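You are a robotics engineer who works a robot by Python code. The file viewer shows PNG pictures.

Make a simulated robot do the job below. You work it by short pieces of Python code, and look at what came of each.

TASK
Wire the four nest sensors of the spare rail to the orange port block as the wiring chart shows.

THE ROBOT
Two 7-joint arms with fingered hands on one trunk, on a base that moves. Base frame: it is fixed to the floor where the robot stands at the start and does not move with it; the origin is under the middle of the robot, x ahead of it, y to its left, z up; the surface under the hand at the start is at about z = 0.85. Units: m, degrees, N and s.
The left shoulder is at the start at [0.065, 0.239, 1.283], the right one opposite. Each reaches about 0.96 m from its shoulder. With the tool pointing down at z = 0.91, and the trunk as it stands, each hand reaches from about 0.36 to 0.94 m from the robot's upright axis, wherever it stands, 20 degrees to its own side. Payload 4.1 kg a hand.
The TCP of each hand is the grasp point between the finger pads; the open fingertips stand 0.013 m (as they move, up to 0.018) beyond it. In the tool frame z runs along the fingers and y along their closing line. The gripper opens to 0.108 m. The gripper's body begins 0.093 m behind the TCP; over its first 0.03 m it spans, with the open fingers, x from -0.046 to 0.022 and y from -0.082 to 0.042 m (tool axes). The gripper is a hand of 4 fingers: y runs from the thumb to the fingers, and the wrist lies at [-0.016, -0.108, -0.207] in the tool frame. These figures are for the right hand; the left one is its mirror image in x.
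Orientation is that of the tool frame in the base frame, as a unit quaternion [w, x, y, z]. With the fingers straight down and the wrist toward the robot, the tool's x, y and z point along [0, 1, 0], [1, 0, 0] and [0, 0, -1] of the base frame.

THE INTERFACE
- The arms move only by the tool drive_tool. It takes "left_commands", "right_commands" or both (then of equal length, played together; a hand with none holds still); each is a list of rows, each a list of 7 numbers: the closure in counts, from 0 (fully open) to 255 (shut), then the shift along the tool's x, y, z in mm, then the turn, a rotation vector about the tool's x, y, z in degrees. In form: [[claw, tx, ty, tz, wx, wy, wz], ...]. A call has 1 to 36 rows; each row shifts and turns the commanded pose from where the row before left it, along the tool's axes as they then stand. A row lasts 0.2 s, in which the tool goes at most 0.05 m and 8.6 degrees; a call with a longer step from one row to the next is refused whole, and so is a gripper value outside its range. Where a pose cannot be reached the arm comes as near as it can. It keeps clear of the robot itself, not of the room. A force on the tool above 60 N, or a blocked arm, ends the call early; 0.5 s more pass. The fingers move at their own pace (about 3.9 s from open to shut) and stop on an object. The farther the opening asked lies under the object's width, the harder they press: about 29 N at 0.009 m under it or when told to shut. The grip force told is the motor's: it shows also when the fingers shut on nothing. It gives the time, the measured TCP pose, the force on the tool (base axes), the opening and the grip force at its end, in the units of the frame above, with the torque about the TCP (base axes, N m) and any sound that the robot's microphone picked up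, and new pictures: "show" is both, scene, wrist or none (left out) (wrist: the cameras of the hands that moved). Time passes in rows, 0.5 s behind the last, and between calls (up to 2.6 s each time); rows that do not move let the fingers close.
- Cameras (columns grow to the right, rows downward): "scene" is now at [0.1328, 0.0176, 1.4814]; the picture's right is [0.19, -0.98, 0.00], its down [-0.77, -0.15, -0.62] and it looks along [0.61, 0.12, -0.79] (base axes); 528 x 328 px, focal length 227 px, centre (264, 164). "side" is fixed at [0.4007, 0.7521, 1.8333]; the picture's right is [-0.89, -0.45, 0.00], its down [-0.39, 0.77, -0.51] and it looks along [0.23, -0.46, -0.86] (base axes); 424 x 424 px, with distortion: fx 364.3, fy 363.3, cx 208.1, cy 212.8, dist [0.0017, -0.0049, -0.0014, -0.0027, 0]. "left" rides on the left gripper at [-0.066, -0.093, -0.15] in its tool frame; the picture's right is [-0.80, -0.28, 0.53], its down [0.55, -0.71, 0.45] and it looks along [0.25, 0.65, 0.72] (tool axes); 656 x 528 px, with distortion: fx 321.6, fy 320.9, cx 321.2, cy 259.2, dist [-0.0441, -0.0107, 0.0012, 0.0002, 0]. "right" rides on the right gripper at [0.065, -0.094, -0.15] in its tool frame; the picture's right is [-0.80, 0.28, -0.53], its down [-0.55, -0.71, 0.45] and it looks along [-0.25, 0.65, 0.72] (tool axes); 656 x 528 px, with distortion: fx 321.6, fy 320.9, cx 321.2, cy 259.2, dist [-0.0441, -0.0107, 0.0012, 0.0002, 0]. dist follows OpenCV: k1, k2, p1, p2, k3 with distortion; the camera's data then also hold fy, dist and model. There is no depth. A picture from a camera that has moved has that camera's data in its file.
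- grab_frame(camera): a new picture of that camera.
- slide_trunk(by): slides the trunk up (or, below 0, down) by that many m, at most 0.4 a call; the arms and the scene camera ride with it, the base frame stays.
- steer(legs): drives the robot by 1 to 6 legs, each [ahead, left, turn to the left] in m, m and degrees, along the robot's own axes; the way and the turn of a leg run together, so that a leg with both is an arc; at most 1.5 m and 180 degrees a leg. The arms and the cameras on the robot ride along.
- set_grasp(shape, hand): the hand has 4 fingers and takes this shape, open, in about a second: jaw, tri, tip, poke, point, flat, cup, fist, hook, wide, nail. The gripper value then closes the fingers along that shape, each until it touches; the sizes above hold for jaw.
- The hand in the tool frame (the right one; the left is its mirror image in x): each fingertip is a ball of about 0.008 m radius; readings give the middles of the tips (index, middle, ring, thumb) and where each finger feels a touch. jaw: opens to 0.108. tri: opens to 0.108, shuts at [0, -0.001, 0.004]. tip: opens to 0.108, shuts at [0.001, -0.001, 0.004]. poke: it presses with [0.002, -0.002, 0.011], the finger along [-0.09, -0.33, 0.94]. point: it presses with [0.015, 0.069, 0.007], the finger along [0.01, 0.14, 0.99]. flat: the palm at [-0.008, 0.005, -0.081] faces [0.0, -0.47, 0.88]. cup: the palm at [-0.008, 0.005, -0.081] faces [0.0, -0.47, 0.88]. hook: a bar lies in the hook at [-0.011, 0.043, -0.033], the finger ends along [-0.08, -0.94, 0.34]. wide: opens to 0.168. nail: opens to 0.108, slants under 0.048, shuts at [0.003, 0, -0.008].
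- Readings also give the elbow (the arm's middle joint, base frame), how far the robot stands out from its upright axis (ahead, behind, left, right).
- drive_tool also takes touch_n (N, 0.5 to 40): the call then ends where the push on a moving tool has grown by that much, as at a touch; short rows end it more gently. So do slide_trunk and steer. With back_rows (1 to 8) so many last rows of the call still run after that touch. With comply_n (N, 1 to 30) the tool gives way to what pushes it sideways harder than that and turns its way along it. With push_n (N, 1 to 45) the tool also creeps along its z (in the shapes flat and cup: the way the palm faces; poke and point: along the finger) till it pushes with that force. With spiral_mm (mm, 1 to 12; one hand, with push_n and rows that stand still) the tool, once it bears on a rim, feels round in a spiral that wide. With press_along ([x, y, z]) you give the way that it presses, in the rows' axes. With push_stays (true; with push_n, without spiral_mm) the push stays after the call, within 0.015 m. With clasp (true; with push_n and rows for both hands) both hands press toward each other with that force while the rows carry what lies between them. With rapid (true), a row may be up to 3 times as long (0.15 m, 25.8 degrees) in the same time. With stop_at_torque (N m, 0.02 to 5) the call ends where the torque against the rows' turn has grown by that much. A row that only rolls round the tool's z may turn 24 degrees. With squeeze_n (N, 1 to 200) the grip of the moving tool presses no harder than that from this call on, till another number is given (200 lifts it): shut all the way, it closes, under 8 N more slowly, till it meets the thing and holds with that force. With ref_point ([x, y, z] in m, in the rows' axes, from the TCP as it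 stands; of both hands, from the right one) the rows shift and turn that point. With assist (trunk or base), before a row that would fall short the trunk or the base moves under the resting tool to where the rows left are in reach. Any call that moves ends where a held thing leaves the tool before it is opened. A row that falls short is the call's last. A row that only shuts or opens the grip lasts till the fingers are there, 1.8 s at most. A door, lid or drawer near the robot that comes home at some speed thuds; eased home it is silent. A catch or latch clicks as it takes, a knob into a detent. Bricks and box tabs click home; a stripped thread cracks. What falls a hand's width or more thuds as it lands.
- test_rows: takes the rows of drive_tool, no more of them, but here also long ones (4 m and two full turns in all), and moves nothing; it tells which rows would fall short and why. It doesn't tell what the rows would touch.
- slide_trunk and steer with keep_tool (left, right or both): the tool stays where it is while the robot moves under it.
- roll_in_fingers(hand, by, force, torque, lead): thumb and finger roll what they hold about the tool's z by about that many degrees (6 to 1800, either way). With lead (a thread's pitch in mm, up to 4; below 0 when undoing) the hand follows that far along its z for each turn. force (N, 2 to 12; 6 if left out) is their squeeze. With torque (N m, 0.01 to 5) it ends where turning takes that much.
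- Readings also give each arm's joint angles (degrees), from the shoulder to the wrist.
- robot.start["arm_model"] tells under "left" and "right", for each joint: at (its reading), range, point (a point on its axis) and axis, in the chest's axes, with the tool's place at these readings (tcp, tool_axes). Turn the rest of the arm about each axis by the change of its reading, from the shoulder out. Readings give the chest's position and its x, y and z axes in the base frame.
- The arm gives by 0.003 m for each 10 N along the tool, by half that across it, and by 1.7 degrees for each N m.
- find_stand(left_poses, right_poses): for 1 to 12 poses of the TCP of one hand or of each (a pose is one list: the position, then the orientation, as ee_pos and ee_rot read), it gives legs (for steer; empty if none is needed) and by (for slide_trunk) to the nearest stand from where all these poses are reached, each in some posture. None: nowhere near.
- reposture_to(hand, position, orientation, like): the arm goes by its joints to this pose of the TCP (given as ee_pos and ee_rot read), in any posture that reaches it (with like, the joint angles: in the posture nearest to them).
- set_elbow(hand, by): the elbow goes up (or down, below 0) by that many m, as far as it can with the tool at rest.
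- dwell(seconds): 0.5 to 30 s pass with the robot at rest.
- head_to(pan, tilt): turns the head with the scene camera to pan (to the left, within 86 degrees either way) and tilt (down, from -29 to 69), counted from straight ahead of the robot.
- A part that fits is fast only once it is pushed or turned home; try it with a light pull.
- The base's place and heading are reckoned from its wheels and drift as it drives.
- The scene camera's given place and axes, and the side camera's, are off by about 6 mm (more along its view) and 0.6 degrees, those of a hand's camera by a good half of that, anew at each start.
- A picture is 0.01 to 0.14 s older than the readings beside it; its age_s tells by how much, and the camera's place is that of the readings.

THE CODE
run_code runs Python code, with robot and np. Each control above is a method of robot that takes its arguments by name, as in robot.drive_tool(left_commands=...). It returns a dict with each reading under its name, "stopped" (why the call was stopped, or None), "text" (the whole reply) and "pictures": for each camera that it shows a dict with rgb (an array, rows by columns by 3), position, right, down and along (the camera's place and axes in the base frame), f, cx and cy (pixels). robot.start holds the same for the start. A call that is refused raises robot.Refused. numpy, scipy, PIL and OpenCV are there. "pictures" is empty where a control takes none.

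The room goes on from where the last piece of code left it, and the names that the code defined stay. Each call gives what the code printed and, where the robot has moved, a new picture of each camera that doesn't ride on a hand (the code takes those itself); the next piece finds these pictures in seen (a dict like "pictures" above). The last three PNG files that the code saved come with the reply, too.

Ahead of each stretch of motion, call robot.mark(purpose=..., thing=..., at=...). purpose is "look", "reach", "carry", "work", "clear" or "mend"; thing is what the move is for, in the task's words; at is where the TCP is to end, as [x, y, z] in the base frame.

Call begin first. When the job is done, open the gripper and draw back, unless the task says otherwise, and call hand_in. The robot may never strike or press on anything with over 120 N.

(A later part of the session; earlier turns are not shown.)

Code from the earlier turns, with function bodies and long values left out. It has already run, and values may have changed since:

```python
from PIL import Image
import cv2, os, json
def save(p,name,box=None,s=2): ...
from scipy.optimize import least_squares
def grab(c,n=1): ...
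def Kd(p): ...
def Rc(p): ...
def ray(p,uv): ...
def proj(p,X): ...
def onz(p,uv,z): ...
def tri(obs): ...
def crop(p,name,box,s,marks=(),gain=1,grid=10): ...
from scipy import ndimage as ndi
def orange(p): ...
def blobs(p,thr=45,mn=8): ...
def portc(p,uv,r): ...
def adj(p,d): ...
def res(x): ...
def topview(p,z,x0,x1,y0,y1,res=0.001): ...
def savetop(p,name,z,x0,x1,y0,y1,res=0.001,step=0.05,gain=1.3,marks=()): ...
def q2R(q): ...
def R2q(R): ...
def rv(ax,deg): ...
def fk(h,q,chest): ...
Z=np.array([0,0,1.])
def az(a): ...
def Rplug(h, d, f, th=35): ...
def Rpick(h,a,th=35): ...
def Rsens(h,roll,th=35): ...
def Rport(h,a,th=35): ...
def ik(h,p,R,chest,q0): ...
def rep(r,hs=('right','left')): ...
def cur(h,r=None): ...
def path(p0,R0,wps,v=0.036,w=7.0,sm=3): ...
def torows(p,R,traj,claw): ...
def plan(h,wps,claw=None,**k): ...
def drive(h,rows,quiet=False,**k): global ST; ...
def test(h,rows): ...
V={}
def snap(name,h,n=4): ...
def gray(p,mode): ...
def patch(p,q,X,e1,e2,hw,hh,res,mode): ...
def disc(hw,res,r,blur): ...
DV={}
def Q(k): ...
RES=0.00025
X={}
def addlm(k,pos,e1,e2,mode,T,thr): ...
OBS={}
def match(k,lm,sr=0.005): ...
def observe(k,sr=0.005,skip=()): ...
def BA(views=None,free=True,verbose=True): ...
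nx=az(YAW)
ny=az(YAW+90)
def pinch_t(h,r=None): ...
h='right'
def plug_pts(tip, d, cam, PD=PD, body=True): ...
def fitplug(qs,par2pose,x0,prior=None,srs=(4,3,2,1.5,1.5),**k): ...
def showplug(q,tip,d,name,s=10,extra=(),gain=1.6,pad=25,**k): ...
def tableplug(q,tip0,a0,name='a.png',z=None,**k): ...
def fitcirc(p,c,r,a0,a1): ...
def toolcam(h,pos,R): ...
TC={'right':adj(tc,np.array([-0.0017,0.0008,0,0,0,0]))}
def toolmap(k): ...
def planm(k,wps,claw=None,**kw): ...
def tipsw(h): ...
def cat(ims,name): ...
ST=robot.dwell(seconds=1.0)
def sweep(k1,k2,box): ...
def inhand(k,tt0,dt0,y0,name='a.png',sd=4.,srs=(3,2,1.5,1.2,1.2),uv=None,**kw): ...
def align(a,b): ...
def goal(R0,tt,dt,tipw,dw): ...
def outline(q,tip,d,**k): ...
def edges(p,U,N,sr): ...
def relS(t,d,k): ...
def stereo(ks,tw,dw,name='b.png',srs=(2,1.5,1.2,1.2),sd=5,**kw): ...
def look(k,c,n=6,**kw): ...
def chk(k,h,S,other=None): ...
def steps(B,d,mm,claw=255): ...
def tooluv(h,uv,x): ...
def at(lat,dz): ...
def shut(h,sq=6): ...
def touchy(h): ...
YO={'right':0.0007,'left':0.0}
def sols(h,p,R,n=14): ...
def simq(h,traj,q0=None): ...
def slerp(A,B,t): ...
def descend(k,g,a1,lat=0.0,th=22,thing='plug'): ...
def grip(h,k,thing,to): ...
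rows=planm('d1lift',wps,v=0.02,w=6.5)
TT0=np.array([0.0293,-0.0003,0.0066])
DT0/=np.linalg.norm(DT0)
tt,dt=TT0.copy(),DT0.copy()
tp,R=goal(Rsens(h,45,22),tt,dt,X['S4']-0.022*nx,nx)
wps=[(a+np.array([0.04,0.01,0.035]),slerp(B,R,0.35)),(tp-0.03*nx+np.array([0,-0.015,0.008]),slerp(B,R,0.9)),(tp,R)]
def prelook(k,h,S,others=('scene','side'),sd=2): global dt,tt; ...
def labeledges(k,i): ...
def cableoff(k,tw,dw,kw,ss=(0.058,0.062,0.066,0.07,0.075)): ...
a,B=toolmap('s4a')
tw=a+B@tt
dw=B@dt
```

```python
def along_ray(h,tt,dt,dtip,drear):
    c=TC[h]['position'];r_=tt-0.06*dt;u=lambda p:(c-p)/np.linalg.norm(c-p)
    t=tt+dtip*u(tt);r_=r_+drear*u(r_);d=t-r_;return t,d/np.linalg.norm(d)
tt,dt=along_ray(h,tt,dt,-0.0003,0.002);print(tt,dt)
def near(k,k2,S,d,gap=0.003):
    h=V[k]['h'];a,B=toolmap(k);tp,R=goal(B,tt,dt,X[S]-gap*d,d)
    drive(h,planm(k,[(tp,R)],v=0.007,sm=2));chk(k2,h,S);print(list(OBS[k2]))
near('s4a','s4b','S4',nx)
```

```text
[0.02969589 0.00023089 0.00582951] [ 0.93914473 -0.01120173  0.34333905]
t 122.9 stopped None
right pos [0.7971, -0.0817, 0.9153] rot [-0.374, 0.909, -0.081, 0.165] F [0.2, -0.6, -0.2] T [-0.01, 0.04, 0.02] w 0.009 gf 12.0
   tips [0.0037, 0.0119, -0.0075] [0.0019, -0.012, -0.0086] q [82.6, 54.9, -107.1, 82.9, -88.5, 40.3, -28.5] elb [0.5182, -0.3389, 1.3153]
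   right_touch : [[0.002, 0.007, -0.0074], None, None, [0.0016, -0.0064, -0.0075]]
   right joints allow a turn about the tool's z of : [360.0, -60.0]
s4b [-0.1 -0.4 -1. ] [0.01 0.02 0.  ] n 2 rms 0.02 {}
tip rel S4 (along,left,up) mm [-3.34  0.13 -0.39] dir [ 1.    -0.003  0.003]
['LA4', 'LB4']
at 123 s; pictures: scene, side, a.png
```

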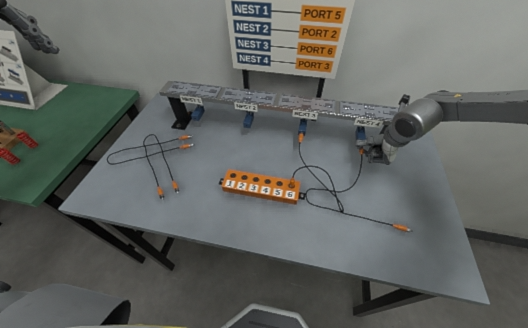

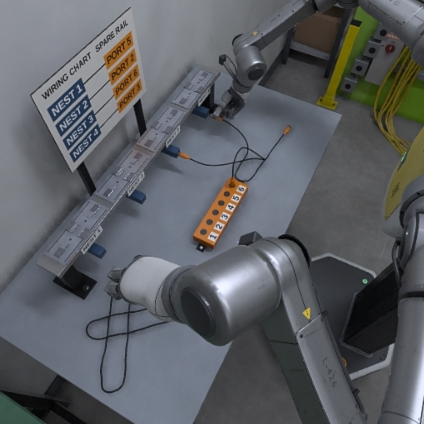

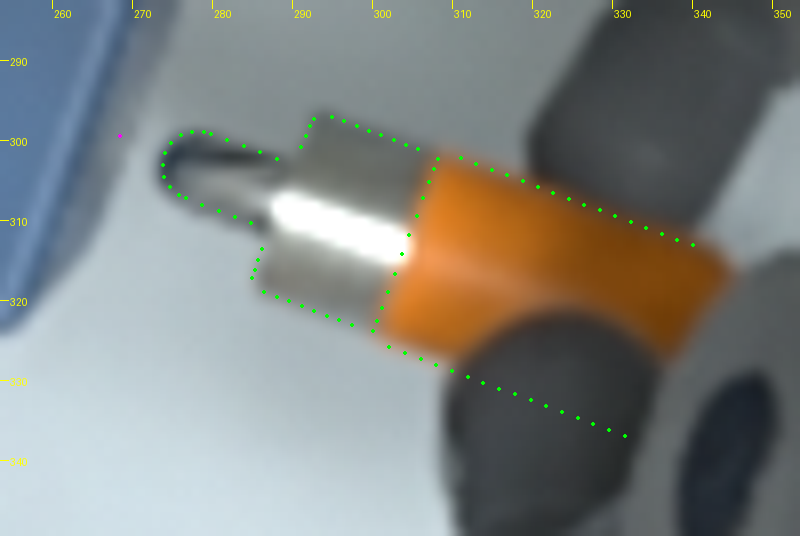

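```python
def insert(k,S,d,thing,corr=np.zeros(3)):
    h=V[k]['h'];a,B=toolmap(k);e=a+B@tt-X[S];gap=-(e@d);c=a-(e-(e@d)*d)+corr
    robot.mark(purpose='work',thing=thing,at=list(map(float,c+(gap+0.009)*d)))
    r=drive(h,planm(k,[(c+(gap-0.001)*d,B,0.001),(c+(gap+0.005)*d,B,0.0009)],sm=1),touch_n=8.5,squeeze_n=19)
    Fv=np.array(r[h+'_force'])
    if r['stopped'] or -(Fv@d)>8.5: print('not entering freely');return False
    lat=Fv-(Fv@d)*d;lat=np.clip(lat*0.00025,-0.0007,0.0007)
    rows=torows(np.zeros(3),B,path(np.zeros(3),B,[(lat+0.001*d,B,0.0009),(lat+0.0085*d,B,0.0009)],sm=1),255)
    r=drive(h,rows,touch_n=10,squeeze_n=23)
    if 'heard' not in r: print('no snap');return False
    Fa=-(np.array(r[h+'_force'])@d);back=(Fa+3)*0.34
    drive(h,steps(B,d,[-back*.35,-back*.35,-back*.2,-back*.1,0,0,0]));return True
ok=insert('s4b','S4',nx,'plug into the nest 4 sensor');print(ok)
chk('s4c',h,'S4')
look('sc2','scene',8);look('sd2','side',8)
cat([savetop(Q(k),None,0.857,0.48,0.9,-0.3,0.2,res=0.0006) for k in['sc2','sd2']],'b.png')
```

```text
t 125.1 stopped stopped in row 9 (right hand): the force on the tool changed by as much as was asked; the commanded pose now lies on the row's line, as far along as the tool got
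right pos [0.7993, -0.0823, 0.9156] rot [-0.374, 0.909, -0.081, 0.165] F [-2.4, -0.2, 0.5] T [0.0, 0.0, -0.01] w 0.0072 gf 19.4
   tips [0.0075, 0.0111, -0.0077] [0.002, -0.0115, -0.0096] q [82.4, 54.7, -106.9, 82.3, -88.1, 40.5, -29.2] elb [0.5207, -0.3362, 1.3125]
   right_touch : [[0.0046, 0.0066, -0.0059], None, None, [0.0034, -0.0062, -0.0044]]
   right joints allow a turn about the tool's z of : [360.0, -60.0]
   stopped in row 9 (right hand) : the force on the tool changed by as much as was asked; the commanded pose now lies on the row's line, as far along as the tool got
not entering freely
False
tip rel S4 (along,left,up) mm [-2.28  1.44  0.14] dir [ 1.    -0.004  0.004]
sc2 [-0.1  0.2  0.4] [0.04 0.01 0.03] n 11 rms 0.06 {}
sd2 [-0.   0.   0.1] [ 0.02 -0.    0.01] n 12 rms 0.03 {}
at 125 s; pictures: scene, side, a.png, b.png
```

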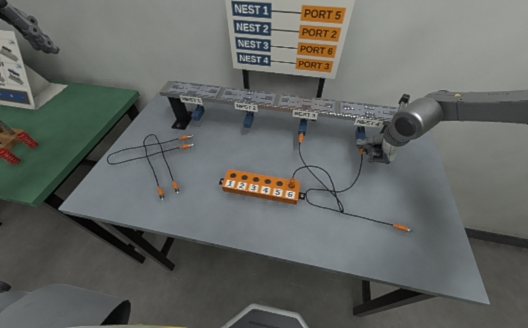

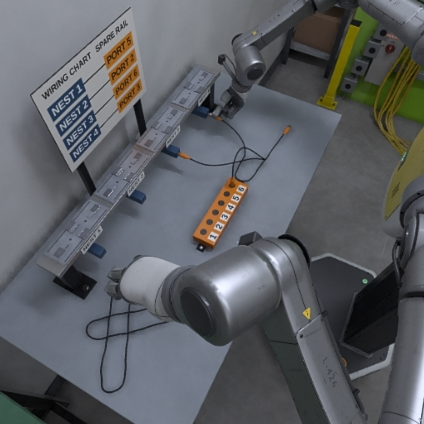

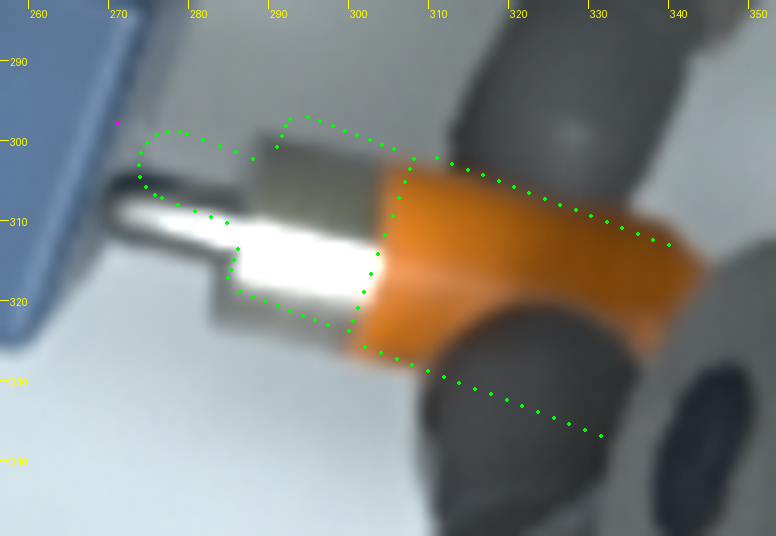

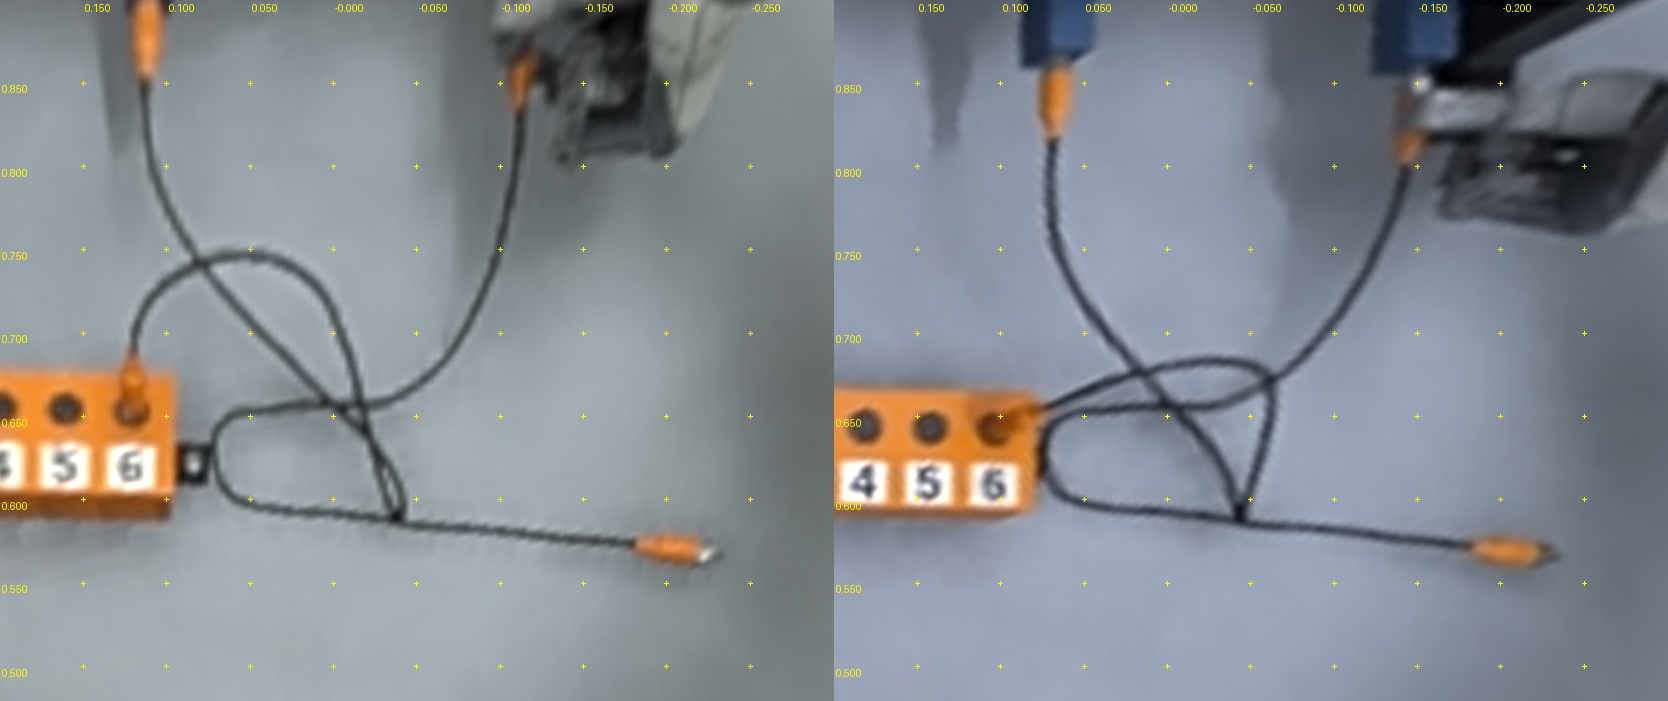

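```python
tt,dt=inhand('s4c',None,[0.93,-0.12,0.35],touchy(h)+YO[h],sd=2,uv=(269,307.5))
a,B=toolmap('s4c');relS(a+B@tt,B@dt,'S4')
tp,R=goal(B,tt,dt,X['S4']-0.004*nx,nx)
robot.mark(purpose='mend',thing='plug for the nest 4 sensor',at=list(map(float,tp)))
drive(h,planm('s4c',[(a-0.004*nx,B,0.003),(tp-0.0008*nx,R,0.003)],sm=2));tipsw(h)
prelook('s4d',h,'S4')
a,B=toolmap('s4d')
for c in['scene','side']: cableoff('s4d'+c,a+B@tt,B@dt,'s4d')
```

```text
in hand tip [ 0.0306 -0.0037  0.0075] d [ 0.923 -0.152  0.355] pitch 21.0 yaw -8.7 s 0.0301 axis off [-0.0019  0.001   0.0055] rms 0.31
tip rel S4 (along,left,up) mm [-0.83  5.11  2.05] dir [0.99  0.107 0.092]
t 126.6 stopped None
right pos [0.797, -0.0841, 0.9161] rot [-0.361, 0.911, -0.144, 0.14] F [0.0, -0.6, 0.5] T [0.01, 0.0, -0.02] w 0.0072 gf 19.4
   tips [0.0075, 0.0111, -0.0077] [0.002, -0.0115, -0.0096] q [82.8, 53.8, -106.4, 80.5, -83.2, 45.9, -27.0] elb [0.523, -0.333, 1.3127]
   right_touch : [[0.0059, 0.0069, -0.0056], None, None, [0.003, -0.0068, -0.0057]]
   right joints allow a turn about the tool's z of : [360.0, -70.0]
tips [[0.7993, -0.0993, 0.9149], [0.7972, -0.0827, 0.9311]] touch [[0.7993, -0.0945, 0.9161], None, None, [0.7988, -0.084, 0.9253]]
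s4d [ 0.  -0.1 -0.4] [-0.   -0.    0.05] n 2 rms 0.03 {}
['LA4', 'LB4']
in hand tip [ 0.0299 -0.004   0.0061] d [ 0.926 -0.162  0.341] pitch 20.2 yaw -9.3 s 0.0289 axis off [-0.0016  0.0009  0.0049] rms 0.34
tip rel S4 (along,left,up) mm [-3.43 -1.63  1.41] dir [1.    0.004 0.016]
s4dscene [-0.1  0.2  0.3] [0.04 0.01 0.02] n 11 rms 0.06 {}
s4dside [-0.   0.   0.1] [ 0.02 -0.    0.01] n 12 rms 0.03 {}
s4dscene cable offset mm [-0.75, -1.05, -1.39, -1.74, -2.49] sensitivity 0.57
s4dside cable offset mm [-2.44, -2.91, -3.7, -4.97, -5.91] sensitivity 0.84
at 127 s; pictures: scene, side, c.png, a.png, b.png
```

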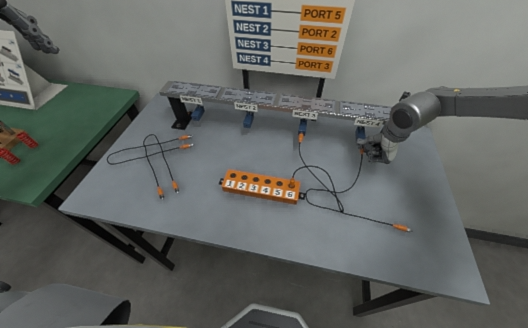

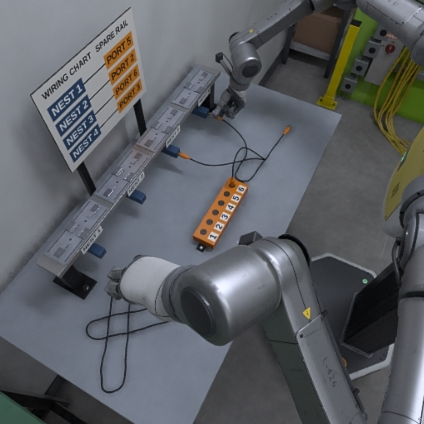

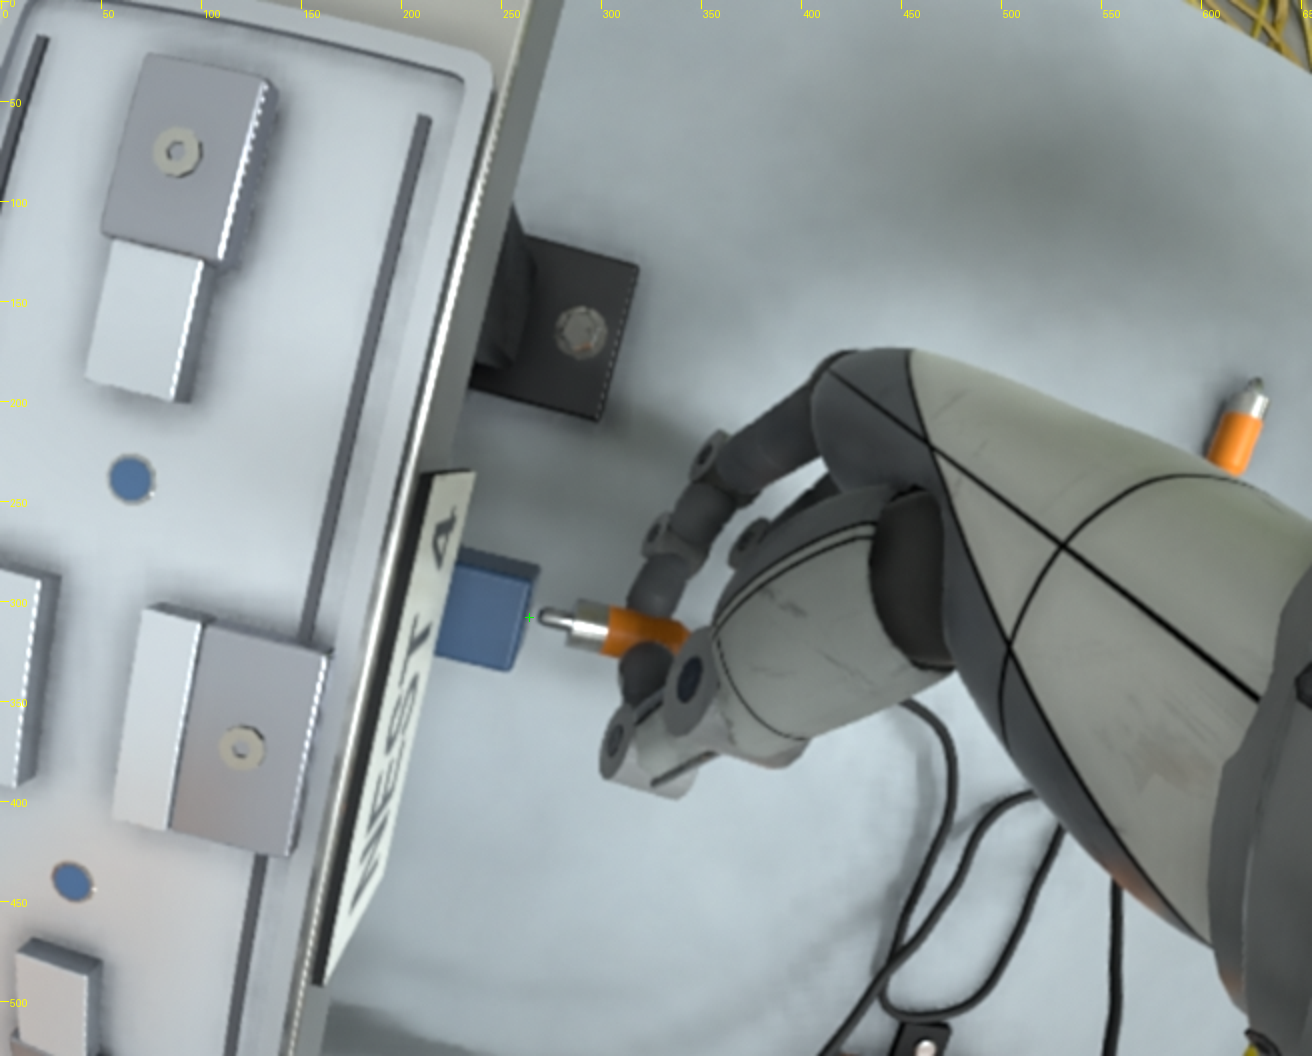

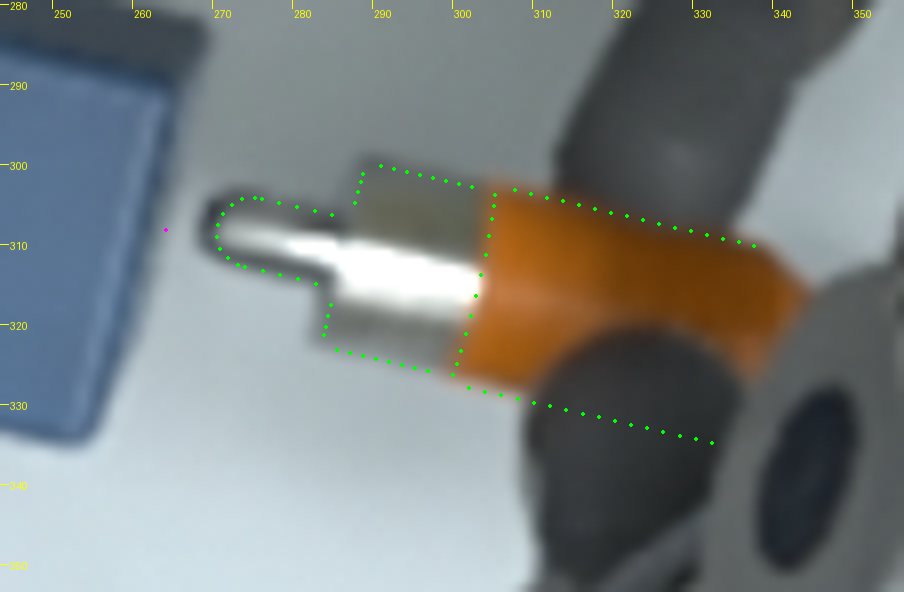

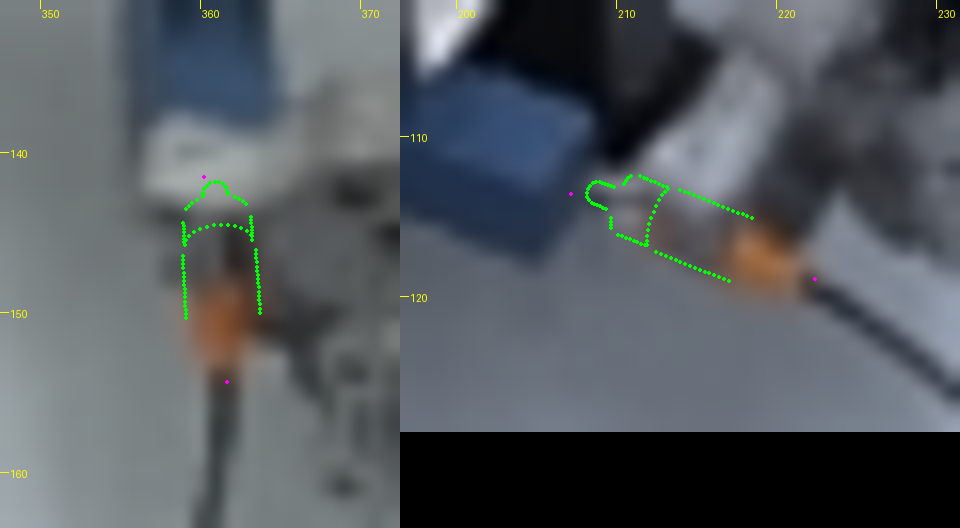

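```python
def rectplug(k,t,d):
    q=TC[V[k]['h']];v=t-0.018*d-q['position'];v/=np.linalg.norm(v);s=np.cross(v,d);s/=np.linalg.norm(s);f=np.cross(s,v)
    if f@d<0:f=-f
    us=np.arange(-0.022,0.03,0.0001);vs=np.arange(-0.01,0.01001,0.0001);UU,VV=np.meshgrid(us,vs)
    uv=proj(q,t-0.018*d-UU.reshape(-1,1)*f+VV.reshape(-1,1)*s).reshape(len(vs),len(us),2).astype(np.float32)
    return cv2.remap(V[k]['rgb'].astype(np.float32),uv[...,0],uv[...,1],cv2.INTER_CUBIC),us,vs,v@d
def sag(k,t,d):
    im,us,vs,vd=rectplug(k,t,d);o=(im[...,0]-im[...,2]);out=[]
    m=(us>-0.004)&(us<0.004);u=us[m]*1000
    for j in range(45,156,5):
        pr=o[j,m];lo=pr[:10].mean();hi=pr[-10:].mean();f=np.clip((pr-lo)/(hi-lo),0,1);out.append((vs[j]*1000,u[-1]-f.sum()*0.1,im[j,m,2][:20].max()))
    out=np.array(out);ok=out[:,2]<150
    A=np.c_[np.ones(ok.sum()),out[ok,0],np.sqrt(49-out[ok,0]**2)];c=np.linalg.lstsq(A,out[ok,1],rcond=None)[0]
    print(k,'model -v.d %.3f'%-vd,'rim %.3f'%c[2],'skew %.3f'%c[1],'offset %.2f'%c[0],'n',ok.sum(),'res %.3f'%np.std(A@c-out[ok,1]))
    return Image.fromarray(np.clip(im*1.7,0,255).astype(np.uint8)).resize((1040,402))
snap('s4d2',h,16)
t2,d2=inhand('s4d2',None,[0.923,-0.152,0.355],touchy(h)+YO[h],sd=2,uv=(268.7,308),srs=(1.5,1.2,1.0,1.0))
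L=[('d1grip',TT0,DT0),('c2grip',TT0,DT0),('p6b',np.array([0.0295,-0.001,0.0064]),np.array([0.945,-0.054,0.321])),('p6e',np.array([0.0295,-0.001,0.0064]),np.array([0.945,-0.054,0.321])),('s3b',np.array([0.0263,-0.0005,0.0107]),np.array([0.936,-0.07,0.345])),('s4a',np.array([0.0297,0.0002,0.0058]),np.array([0.939,-0.011,0.343])),('s4b',np.array([0.0297,0.0002,0.0058]),np.array([0.939,-0.011,0.343])),('s4d2',t2,d2)]
ims=[sag(*l) for l in L]
Image.fromarray(np.vstack([np.array(ims[i]) for i in(0,6,7)])).save('b.png')
```

```text
in hand tip [ 0.031  -0.004   0.0071] d [ 0.92  -0.157  0.36 ] pitch 21.3 yaw -9.0 s 0.0304 axis off [-0.0017  0.001   0.0048] rms 0.22
d1grip model -v.d -0.009 rim 0.052 skew 0.016 offset -0.32 n 18 res 0.040
c2grip model -v.d -0.009 rim 0.041 skew -0.013 offset -0.29 n 16 res 0.034
p6b model -v.d 0.047 rim -0.061 skew -0.049 offset 0.62 n 23 res 0.085
p6e model -v.d 0.047 rim 0.038 skew 0.012 offset -0.54 n 23 res 0.043
s3b model -v.d 0.041 rim 0.158 skew 0.015 offset -0.80 n 18 res 0.059
s4a model -v.d 0.006 rim 0.040 skew -0.030 offset -0.29 n 18 res 0.028
s4b model -v.d 0.006 rim 0.047 skew -0.037 offset -0.32 n 18 res 0.024
s4d2 model -v.d 0.050 rim 0.229 skew -0.008 offset 0.22 n 18 res 0.020
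at 127 s; pictures: a.png, b.png
```

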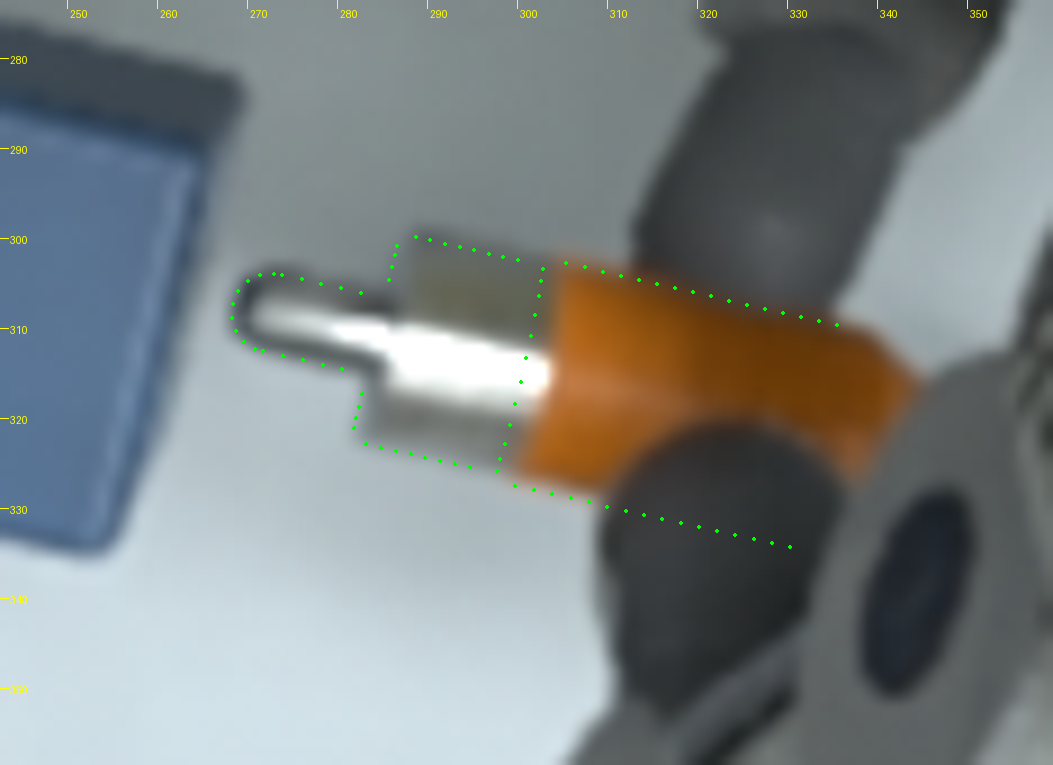

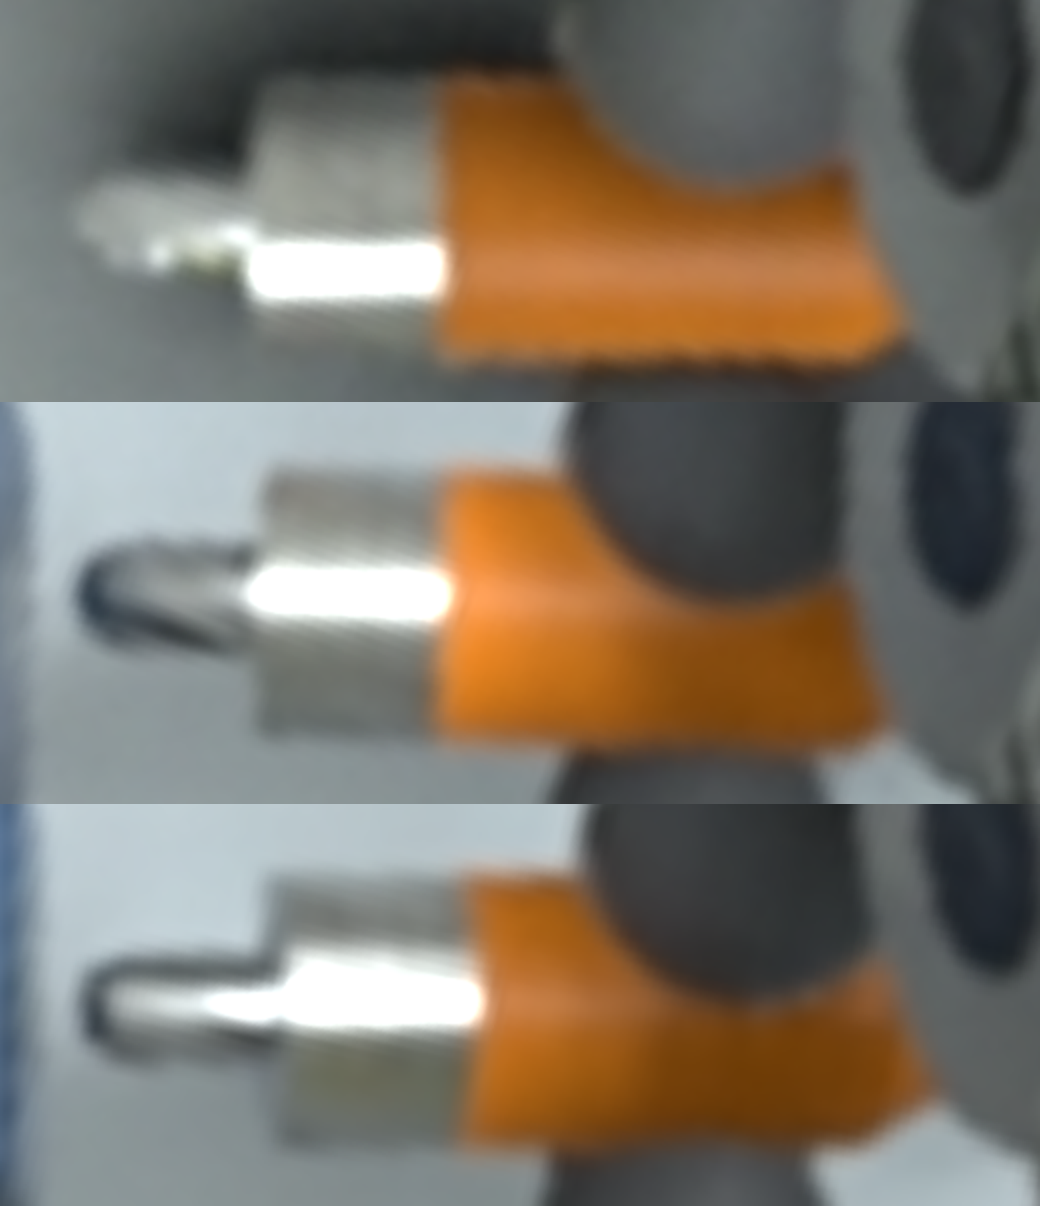

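```python
def rimval(k,t,d):
    im,us,vs,vd=rectplug(k,t,d);o=(im[...,0]-im[...,2]);out=[]
    m=(us>-0.0035)&(us<0.0035);u=us[m]*1000
    for j in range(45,156,3):
        pr=o[j,m];lo=pr[:10].mean();hi=pr[-10:].mean();f=np.clip((pr-lo)/(hi-lo),0,1);out.append((vs[j]*1000,u[-1]-f.sum()*0.1,im[j,m,2][:20].max()))
    out=np.array(out);ok=out[:,2]<150
    A=np.c_[np.ones(ok.sum()),out[ok,0],np.sqrt(49-out[ok,0]**2)];c=np.linalg.lstsq(A,out[ok,1],rcond=None)[0]
    print('   rim %.3f (less bias %.3f) model %.3f res %.3f'%(c[2],c[2]-0.05,-vd,np.std(A@c-out[ok,1])));return c[2]-0.05+vd
def inhand2(k,t,d,y0,uv=None,name='a.png'):
    h=V[k]['h'];t,d=inhand(k,t,d,y0,sd=2,uv=uv,name=None)
    for i in range(2):
        e=rimval(k,t,d);t,d=along_ray(h,t,d,0.03*e,-0.03*e);t,d=inhand(k,t,d,y0,sd=0.6,srs=(1.5,1.2,1.0),name=name)
    return t,d
tt,dt=inhand2('s4d2',t2,d2,touchy(h)+0.0005)
a,B=toolmap('s4d');relS(a+B@tt,B@dt,'S4')
for c in['scene','side']: cableoff('s4d'+c,a+B@tt,B@dt,'s4d')
near('s4d','s4e','S4',nx)
for c in['scene','side']:
    look('s4e'+c,c,8);a,B=toolmap('s4e');cableoff('s4e'+c,a+B@tt,B@dt,'s4e')
crop(V['s4e'],'c.png',(0,0,656,528),2,gain=1.4,grid=50,marks=[proj(Q('s4e'),X['S4'])])
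```

```text
in hand tip [ 0.0311 -0.0041  0.0067] d [ 0.92  -0.155  0.361] pitch 21.4 yaw -8.9 s 0.0304 axis off [-0.0016  0.0008  0.0044] rms 0.27
   rim 0.204 (less bias 0.154) model 0.048 res 0.013
in hand tip [ 0.0317 -0.0056  0.0042] d [ 0.94  -0.204  0.274] pitch 16.3 yaw -11.8 s 0.0299 axis off [-0.0012  0.0007  0.0047] rms 0.24
   rim 0.216 (less bias 0.166) model 0.150 res 0.014
in hand tip [ 0.0318 -0.0057  0.0039] d [ 0.942 -0.211  0.262] pitch 15.5 yaw -12.2 s 0.0299 axis off [-0.0011  0.0008  0.0047] rms 0.24
tip rel S4 (along,left,up) mm [-2.24 -2.37  4.48] dir [ 0.994 -0.017  0.108]
s4dscene cable offset mm [0.49, 0.39, 0.24, 0.02, -0.61] sensitivity 0.54
s4dside cable offset mm [-0.5, -0.37, -0.98, -1.72, -2.4] sensitivity 0.83
t 127.7 stopped None
right pos [0.7932, -0.0817, 0.9163] rot [-0.356, 0.916, -0.16, 0.09] F [-0.3, 0.0, -0.2] T [0.01, -0.02, 0.0] w 0.0079 gf 19.0
   tips [0.0025, 0.0118, -0.007] [0.0019, -0.0113, -0.01] q [81.7, 52.3, -104.5, 75.7, -76.1, 52.2, -34.5] elb [0.526, -0.3263, 1.3059]
   right_touch : [[0.0017, 0.0075, -0.0057], None, None, [0.0021, -0.0063, -0.0061]]
   right joints allow a turn about the tool's z of : [360.0, -80.0]
tip rel S4 (along,left,up) mm [-3.39  1.48  0.37] dir [ 1.    -0.003  0.002]
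[]
s4escene [-0.1  0.2  0.3] [0.04 0.   0.02] n 11 rms 0.06 {}
s4escene cable offset mm [0.57, -0.02, -0.45, -0.9, -1.37] sensitivity 0.57
s4eside [-0.   0.   0.1] [ 0.02 -0.    0.01] n 12 rms 0.03 {}
s4eside cable offset mm [1.93, 1.71, 1.95, 1.41, 0.8] sensitivity 0.84
at 128 s; pictures: scene, side, a.png, c.png
```

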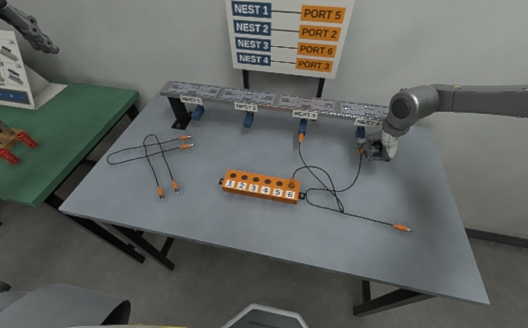

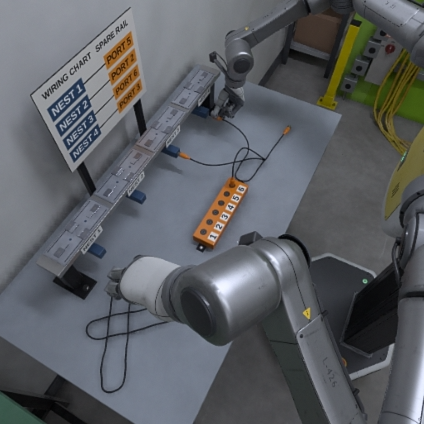

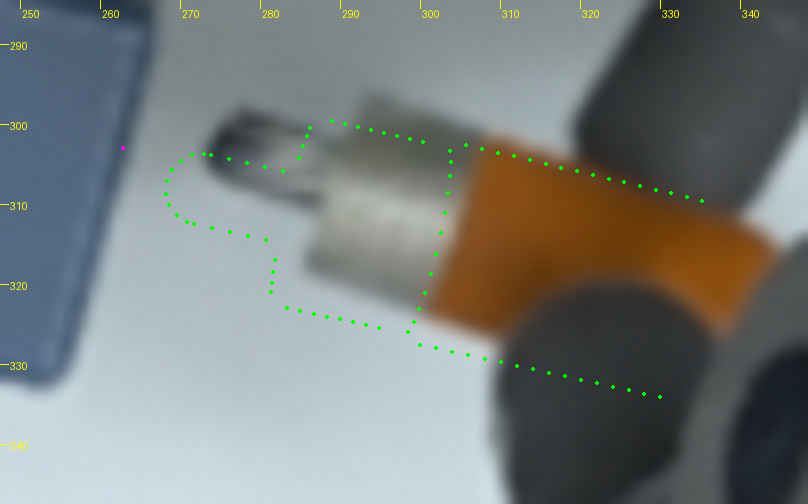

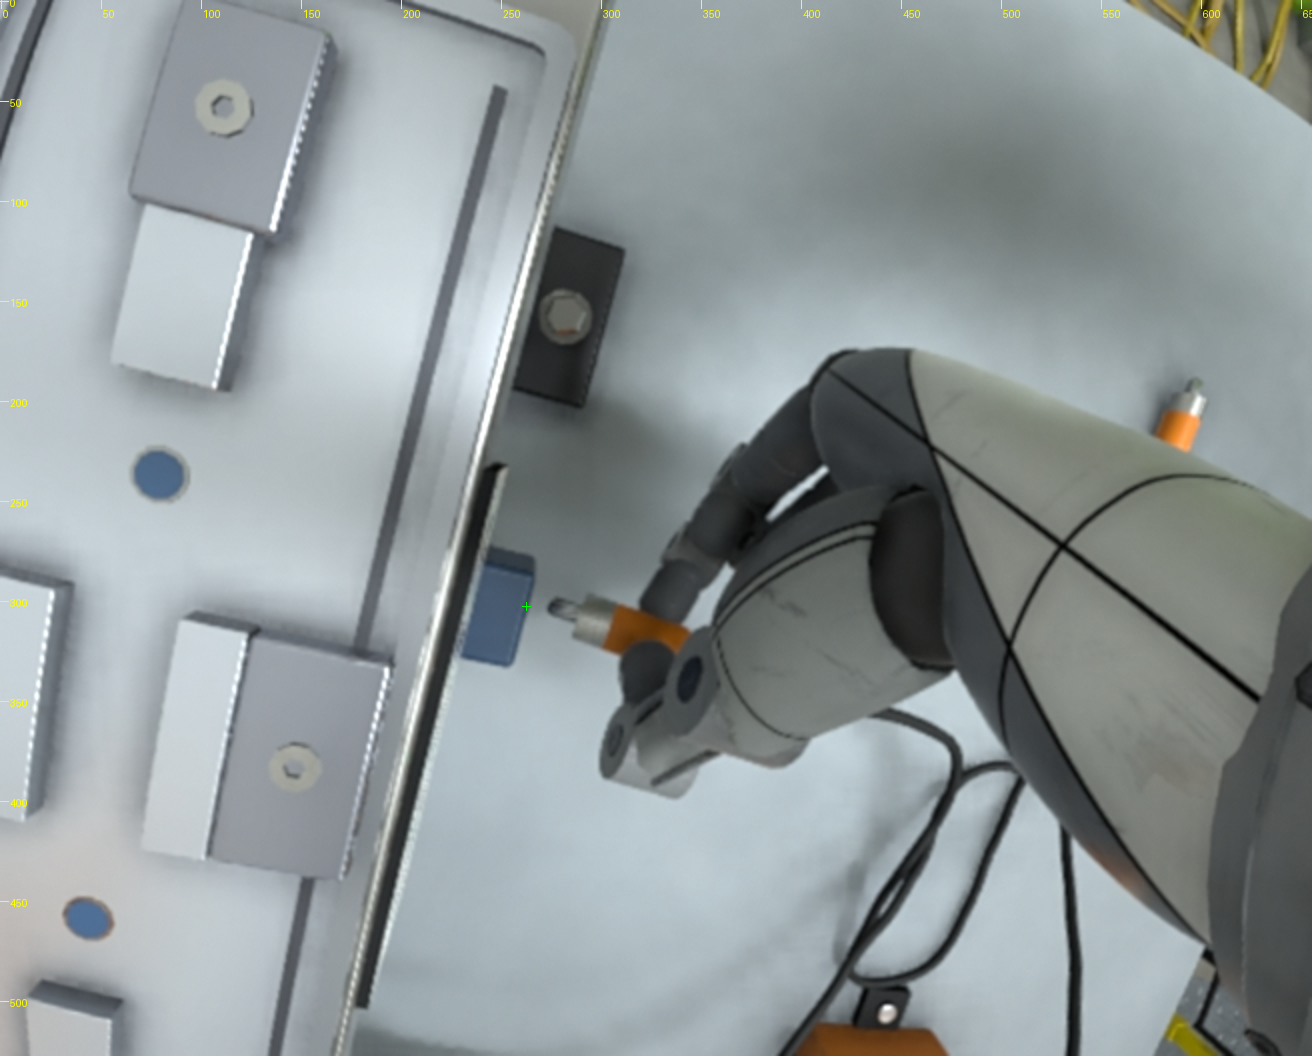

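```python
p=snap('s4e2',h,6);DV['s4e2']=DV['s4e']
tt,dt=inhand2('s4e2',None,DT0,touchy(h)+0.0005,uv=(273,303),name='b.png')
a,B=toolmap('s4e');tp,R=goal(B,tt,dt,X['S4']-0.005*nx,nx)
drive(h,planm('s4e',[(tp,R)],v=0.004,w=4,sm=2)+[[255,0,0,0,0,0,0]]*2,squeeze_n=12);tipsw(h)
def prelook(k,h,S,others=('scene','side'),uv=None):
    global tt,dt
    p=look(k,h);print(list(OBS[k]));crop(p,'c.png',(0,0,656,528),2,gain=1.4,grid=50,marks=[proj(Q(k),X[S])])
    tt,dt=inhand2(k,tt,dt,touchy(h)+YO[h],uv=uv)
    a,B=toolmap(k);tw=a+B@tt;dw=B@dt;relS(tw,dw,S)
    showplug(Q(k),tw,dw,'a.png',s=8,pad=20,extra=[proj(Q(k),X[S])])
    for c in others: look(k+c,c,10);cableoff(k+c,tw,dw,k)
    if others: cat([showplug(Q(k+c),tw,dw,None,s=16 if c in('scene','side') else 9,pad=10,extra=[proj(Q(k+c),tw-0.055*dw),proj(Q(k+c),X[S])]) for c in others],'b.png')
YO['right']=0.0005
prelook('s4f',h,'S4');os.remove('c.png')
```

```text
in hand tip [ 0.0298 -0.      0.0058] d [ 0.944 -0.036  0.328] pitch 19.2 yaw -2.0 s 0.0307 axis off [-0.0014  0.0008  0.0042] rms 0.26
   rim 0.091 (less bias 0.041) model 0.032 res 0.026
in hand tip [ 0.0298 -0.0002  0.0056] d [ 0.947 -0.041  0.32 ] pitch 18.7 yaw -2.3 s 0.0307 axis off [-0.0014  0.0008  0.0043] rms 0.19
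   rim 0.091 (less bias 0.041) model 0.042 res 0.027
in hand tip [ 0.0298 -0.0002  0.0056] d [ 0.947 -0.041  0.32 ] pitch 18.7 yaw -2.4 s 0.0307 axis off [-0.0014  0.0008  0.0043] rms 0.19
t 129.7 stopped None
right pos [0.7951, -0.0838, 0.9173] rot [-0.368, 0.915, -0.089, 0.143] F [0.4, 0.5, -0.6] T [0.0, -0.01, 0.02] w 0.0081 gf 11.5
   tips [0.0029, 0.012, -0.0068] [0.0019, -0.0113, -0.01] q [82.1, 54.7, -105.8, 81.4, -85.4, 43.7, -31.9] elb [0.5206, -0.3393, 1.3155]
   left_mean force : [-0.1, 0.11, -0.02]
   right_mean force : [-0.29, 0.26, -0.23]
   right_touch : [[0.002, 0.0081, -0.0059], None, None, [0.0013, -0.0059, -0.0073]]
   right joints allow a turn about the tool's z of : [360.0, -70.0]
tips [[0.7949, -0.0975, 0.9142], [0.7943, -0.0827, 0.9324]] touch [[0.7946, -0.0939, 0.9161], None, None, [0.7943, -0.0847, 0.9267]]
s4f [-1.1 -0.4  0. ] [-0.02  0.03 -0.01] n 2 rms 0.01 {}
['LA4', 'LB4']
in hand tip [0.0297 0.0002 0.0058] d [ 0.952 -0.046  0.303] pitch 17.6 yaw -2.6 s 0.0303 axis off [-0.0015  0.0012  0.005 ] rms 0.26
   rim 0.015 (less bias -0.035) model 0.060 res 0.023
in hand tip [0.0285 0.0016 0.008 ] d [0.926 0.002 0.377] pitch 22.2 yaw 0.1 s 0.0304 axis off [-0.002   0.0012  0.0049] rms 0.24
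   rim 0.020 (less bias -0.030) model -0.030 res 0.023
in hand tip [0.0285 0.0016 0.0079] d [0.926 0.001 0.377] pitch 22.2 yaw 0.0 s 0.0303 axis off [-0.002   0.0012  0.0049] rms 0.25
tip rel S4 (along,left,up) mm [-5.06 -0.53 -3.56] dir [ 0.997  0.014 -0.077]
s4fscene [-0.1  0.2  0.4] [0.04 0.01 0.03] n 11 rms 0.06 {}
s4fscene cable offset mm [0.37, -0.02, -0.36, -0.69, -1.13] sensitivity 0.59
s4fside [-0.   0.   0.1] [ 0.02 -0.    0.01] n 12 rms 0.03 {}
s4fside cable offset mm [-0.27, -0.66, -1.13, -1.91, -2.84] sensitivity 0.84
at 130 s; pictures: scene, side, a.png, b.png
```

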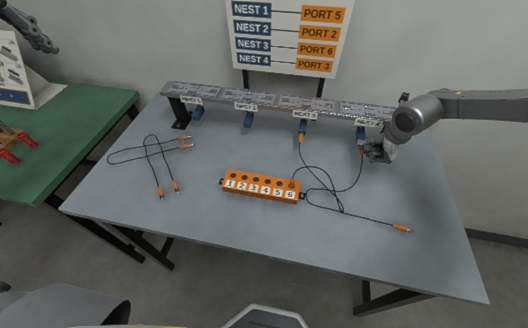

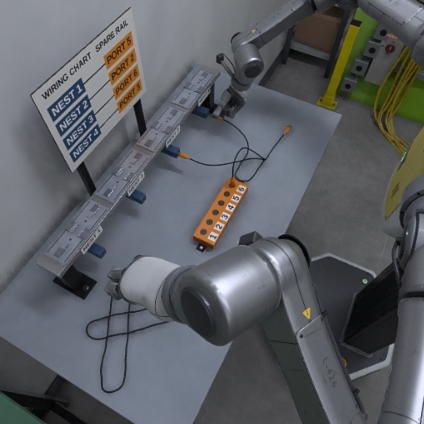

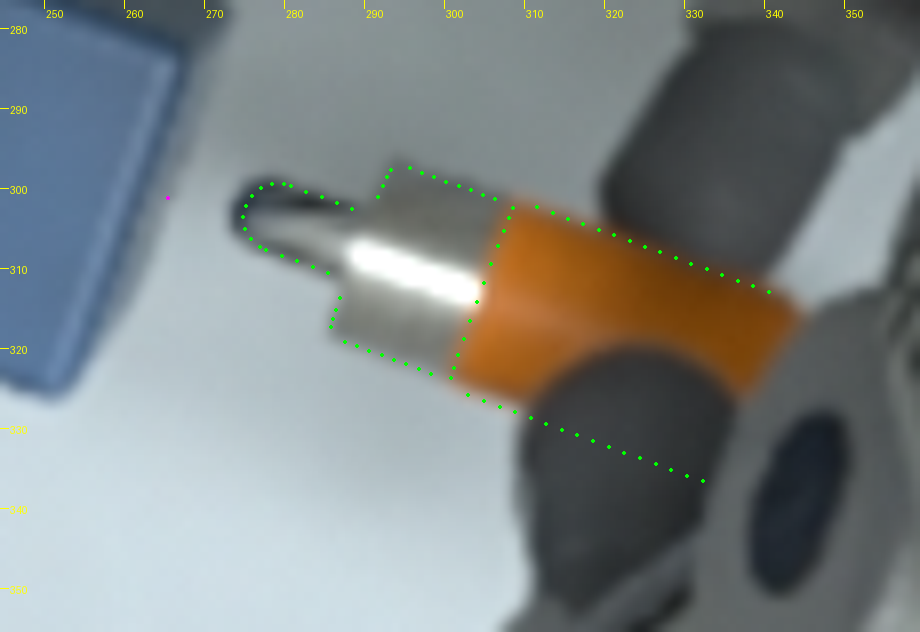

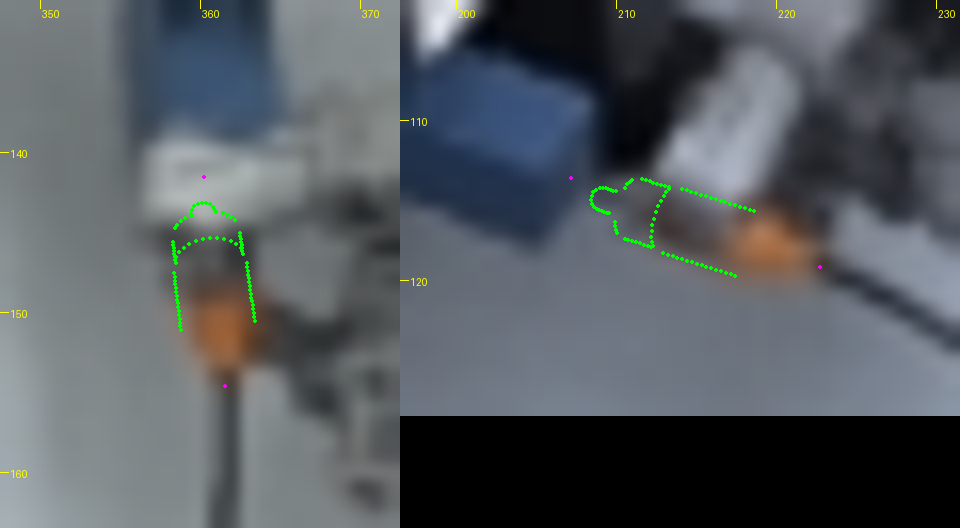

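```python
tt,dt=along_ray(h,tt,dt,0.0014,0.0);tt=tt+0.0005*dt
a,B=toolmap('s4f');relS(a+B@tt,B@dt,'S4')
tp,R=goal(B,tt,dt,X['S4']-0.002*nx,nx)
robot.mark(purpose='work',thing='plug into the nest 4 sensor',at=list(map(float,tp+0.011*nx)))
drive(h,planm('s4f',[(tp,R,0.002),(tp+0.007*nx,R,0.0009)],sm=1),touch_n=6.5);tipsw(h)
chk('s4g',h,'S4')
```

```text
tip rel S4 (along,left,up) mm [-4.63 -0.85 -2.23] dir [ 0.998  0.009 -0.055]
t 132.4 stopped None
right pos [0.8038, -0.0843, 0.9156] rot [-0.37, 0.91, -0.083, 0.169] F [-3.7, 0.5, -0.2] T [0.02, -0.03, -0.02] w 0.0081 gf 12.1
   tips [0.0029, 0.012, -0.0068] [0.0016, -0.0104, -0.0095] q [82.2, 54.4, -106.2, 81.6, -88.9, 41.3, -28.7] elb [0.5221, -0.336, 1.315]
   right_touch : [[0.0018, 0.0076, -0.0058], None, None, [0.0008, -0.0063, -0.0066]]
   right joints allow a turn about the tool's z of : [360.0, -60.0]
tips [[0.8037, -0.098, 0.9125], [0.8021, -0.0835, 0.9296]] touch [[0.8031, -0.094, 0.9146], None, None, [0.8023, -0.0843, 0.9246]]
s4g [-1.  -0.7 -0.2] [-0.02  0.03 -0.01] n 1 rms 0.00 {}
tip rel S4 (along,left,up) mm [ 2.98 -1.1   0.77] dir [ 1.     0.001 -0.003]
at 132 s; pictures: scene, side, a.png
```

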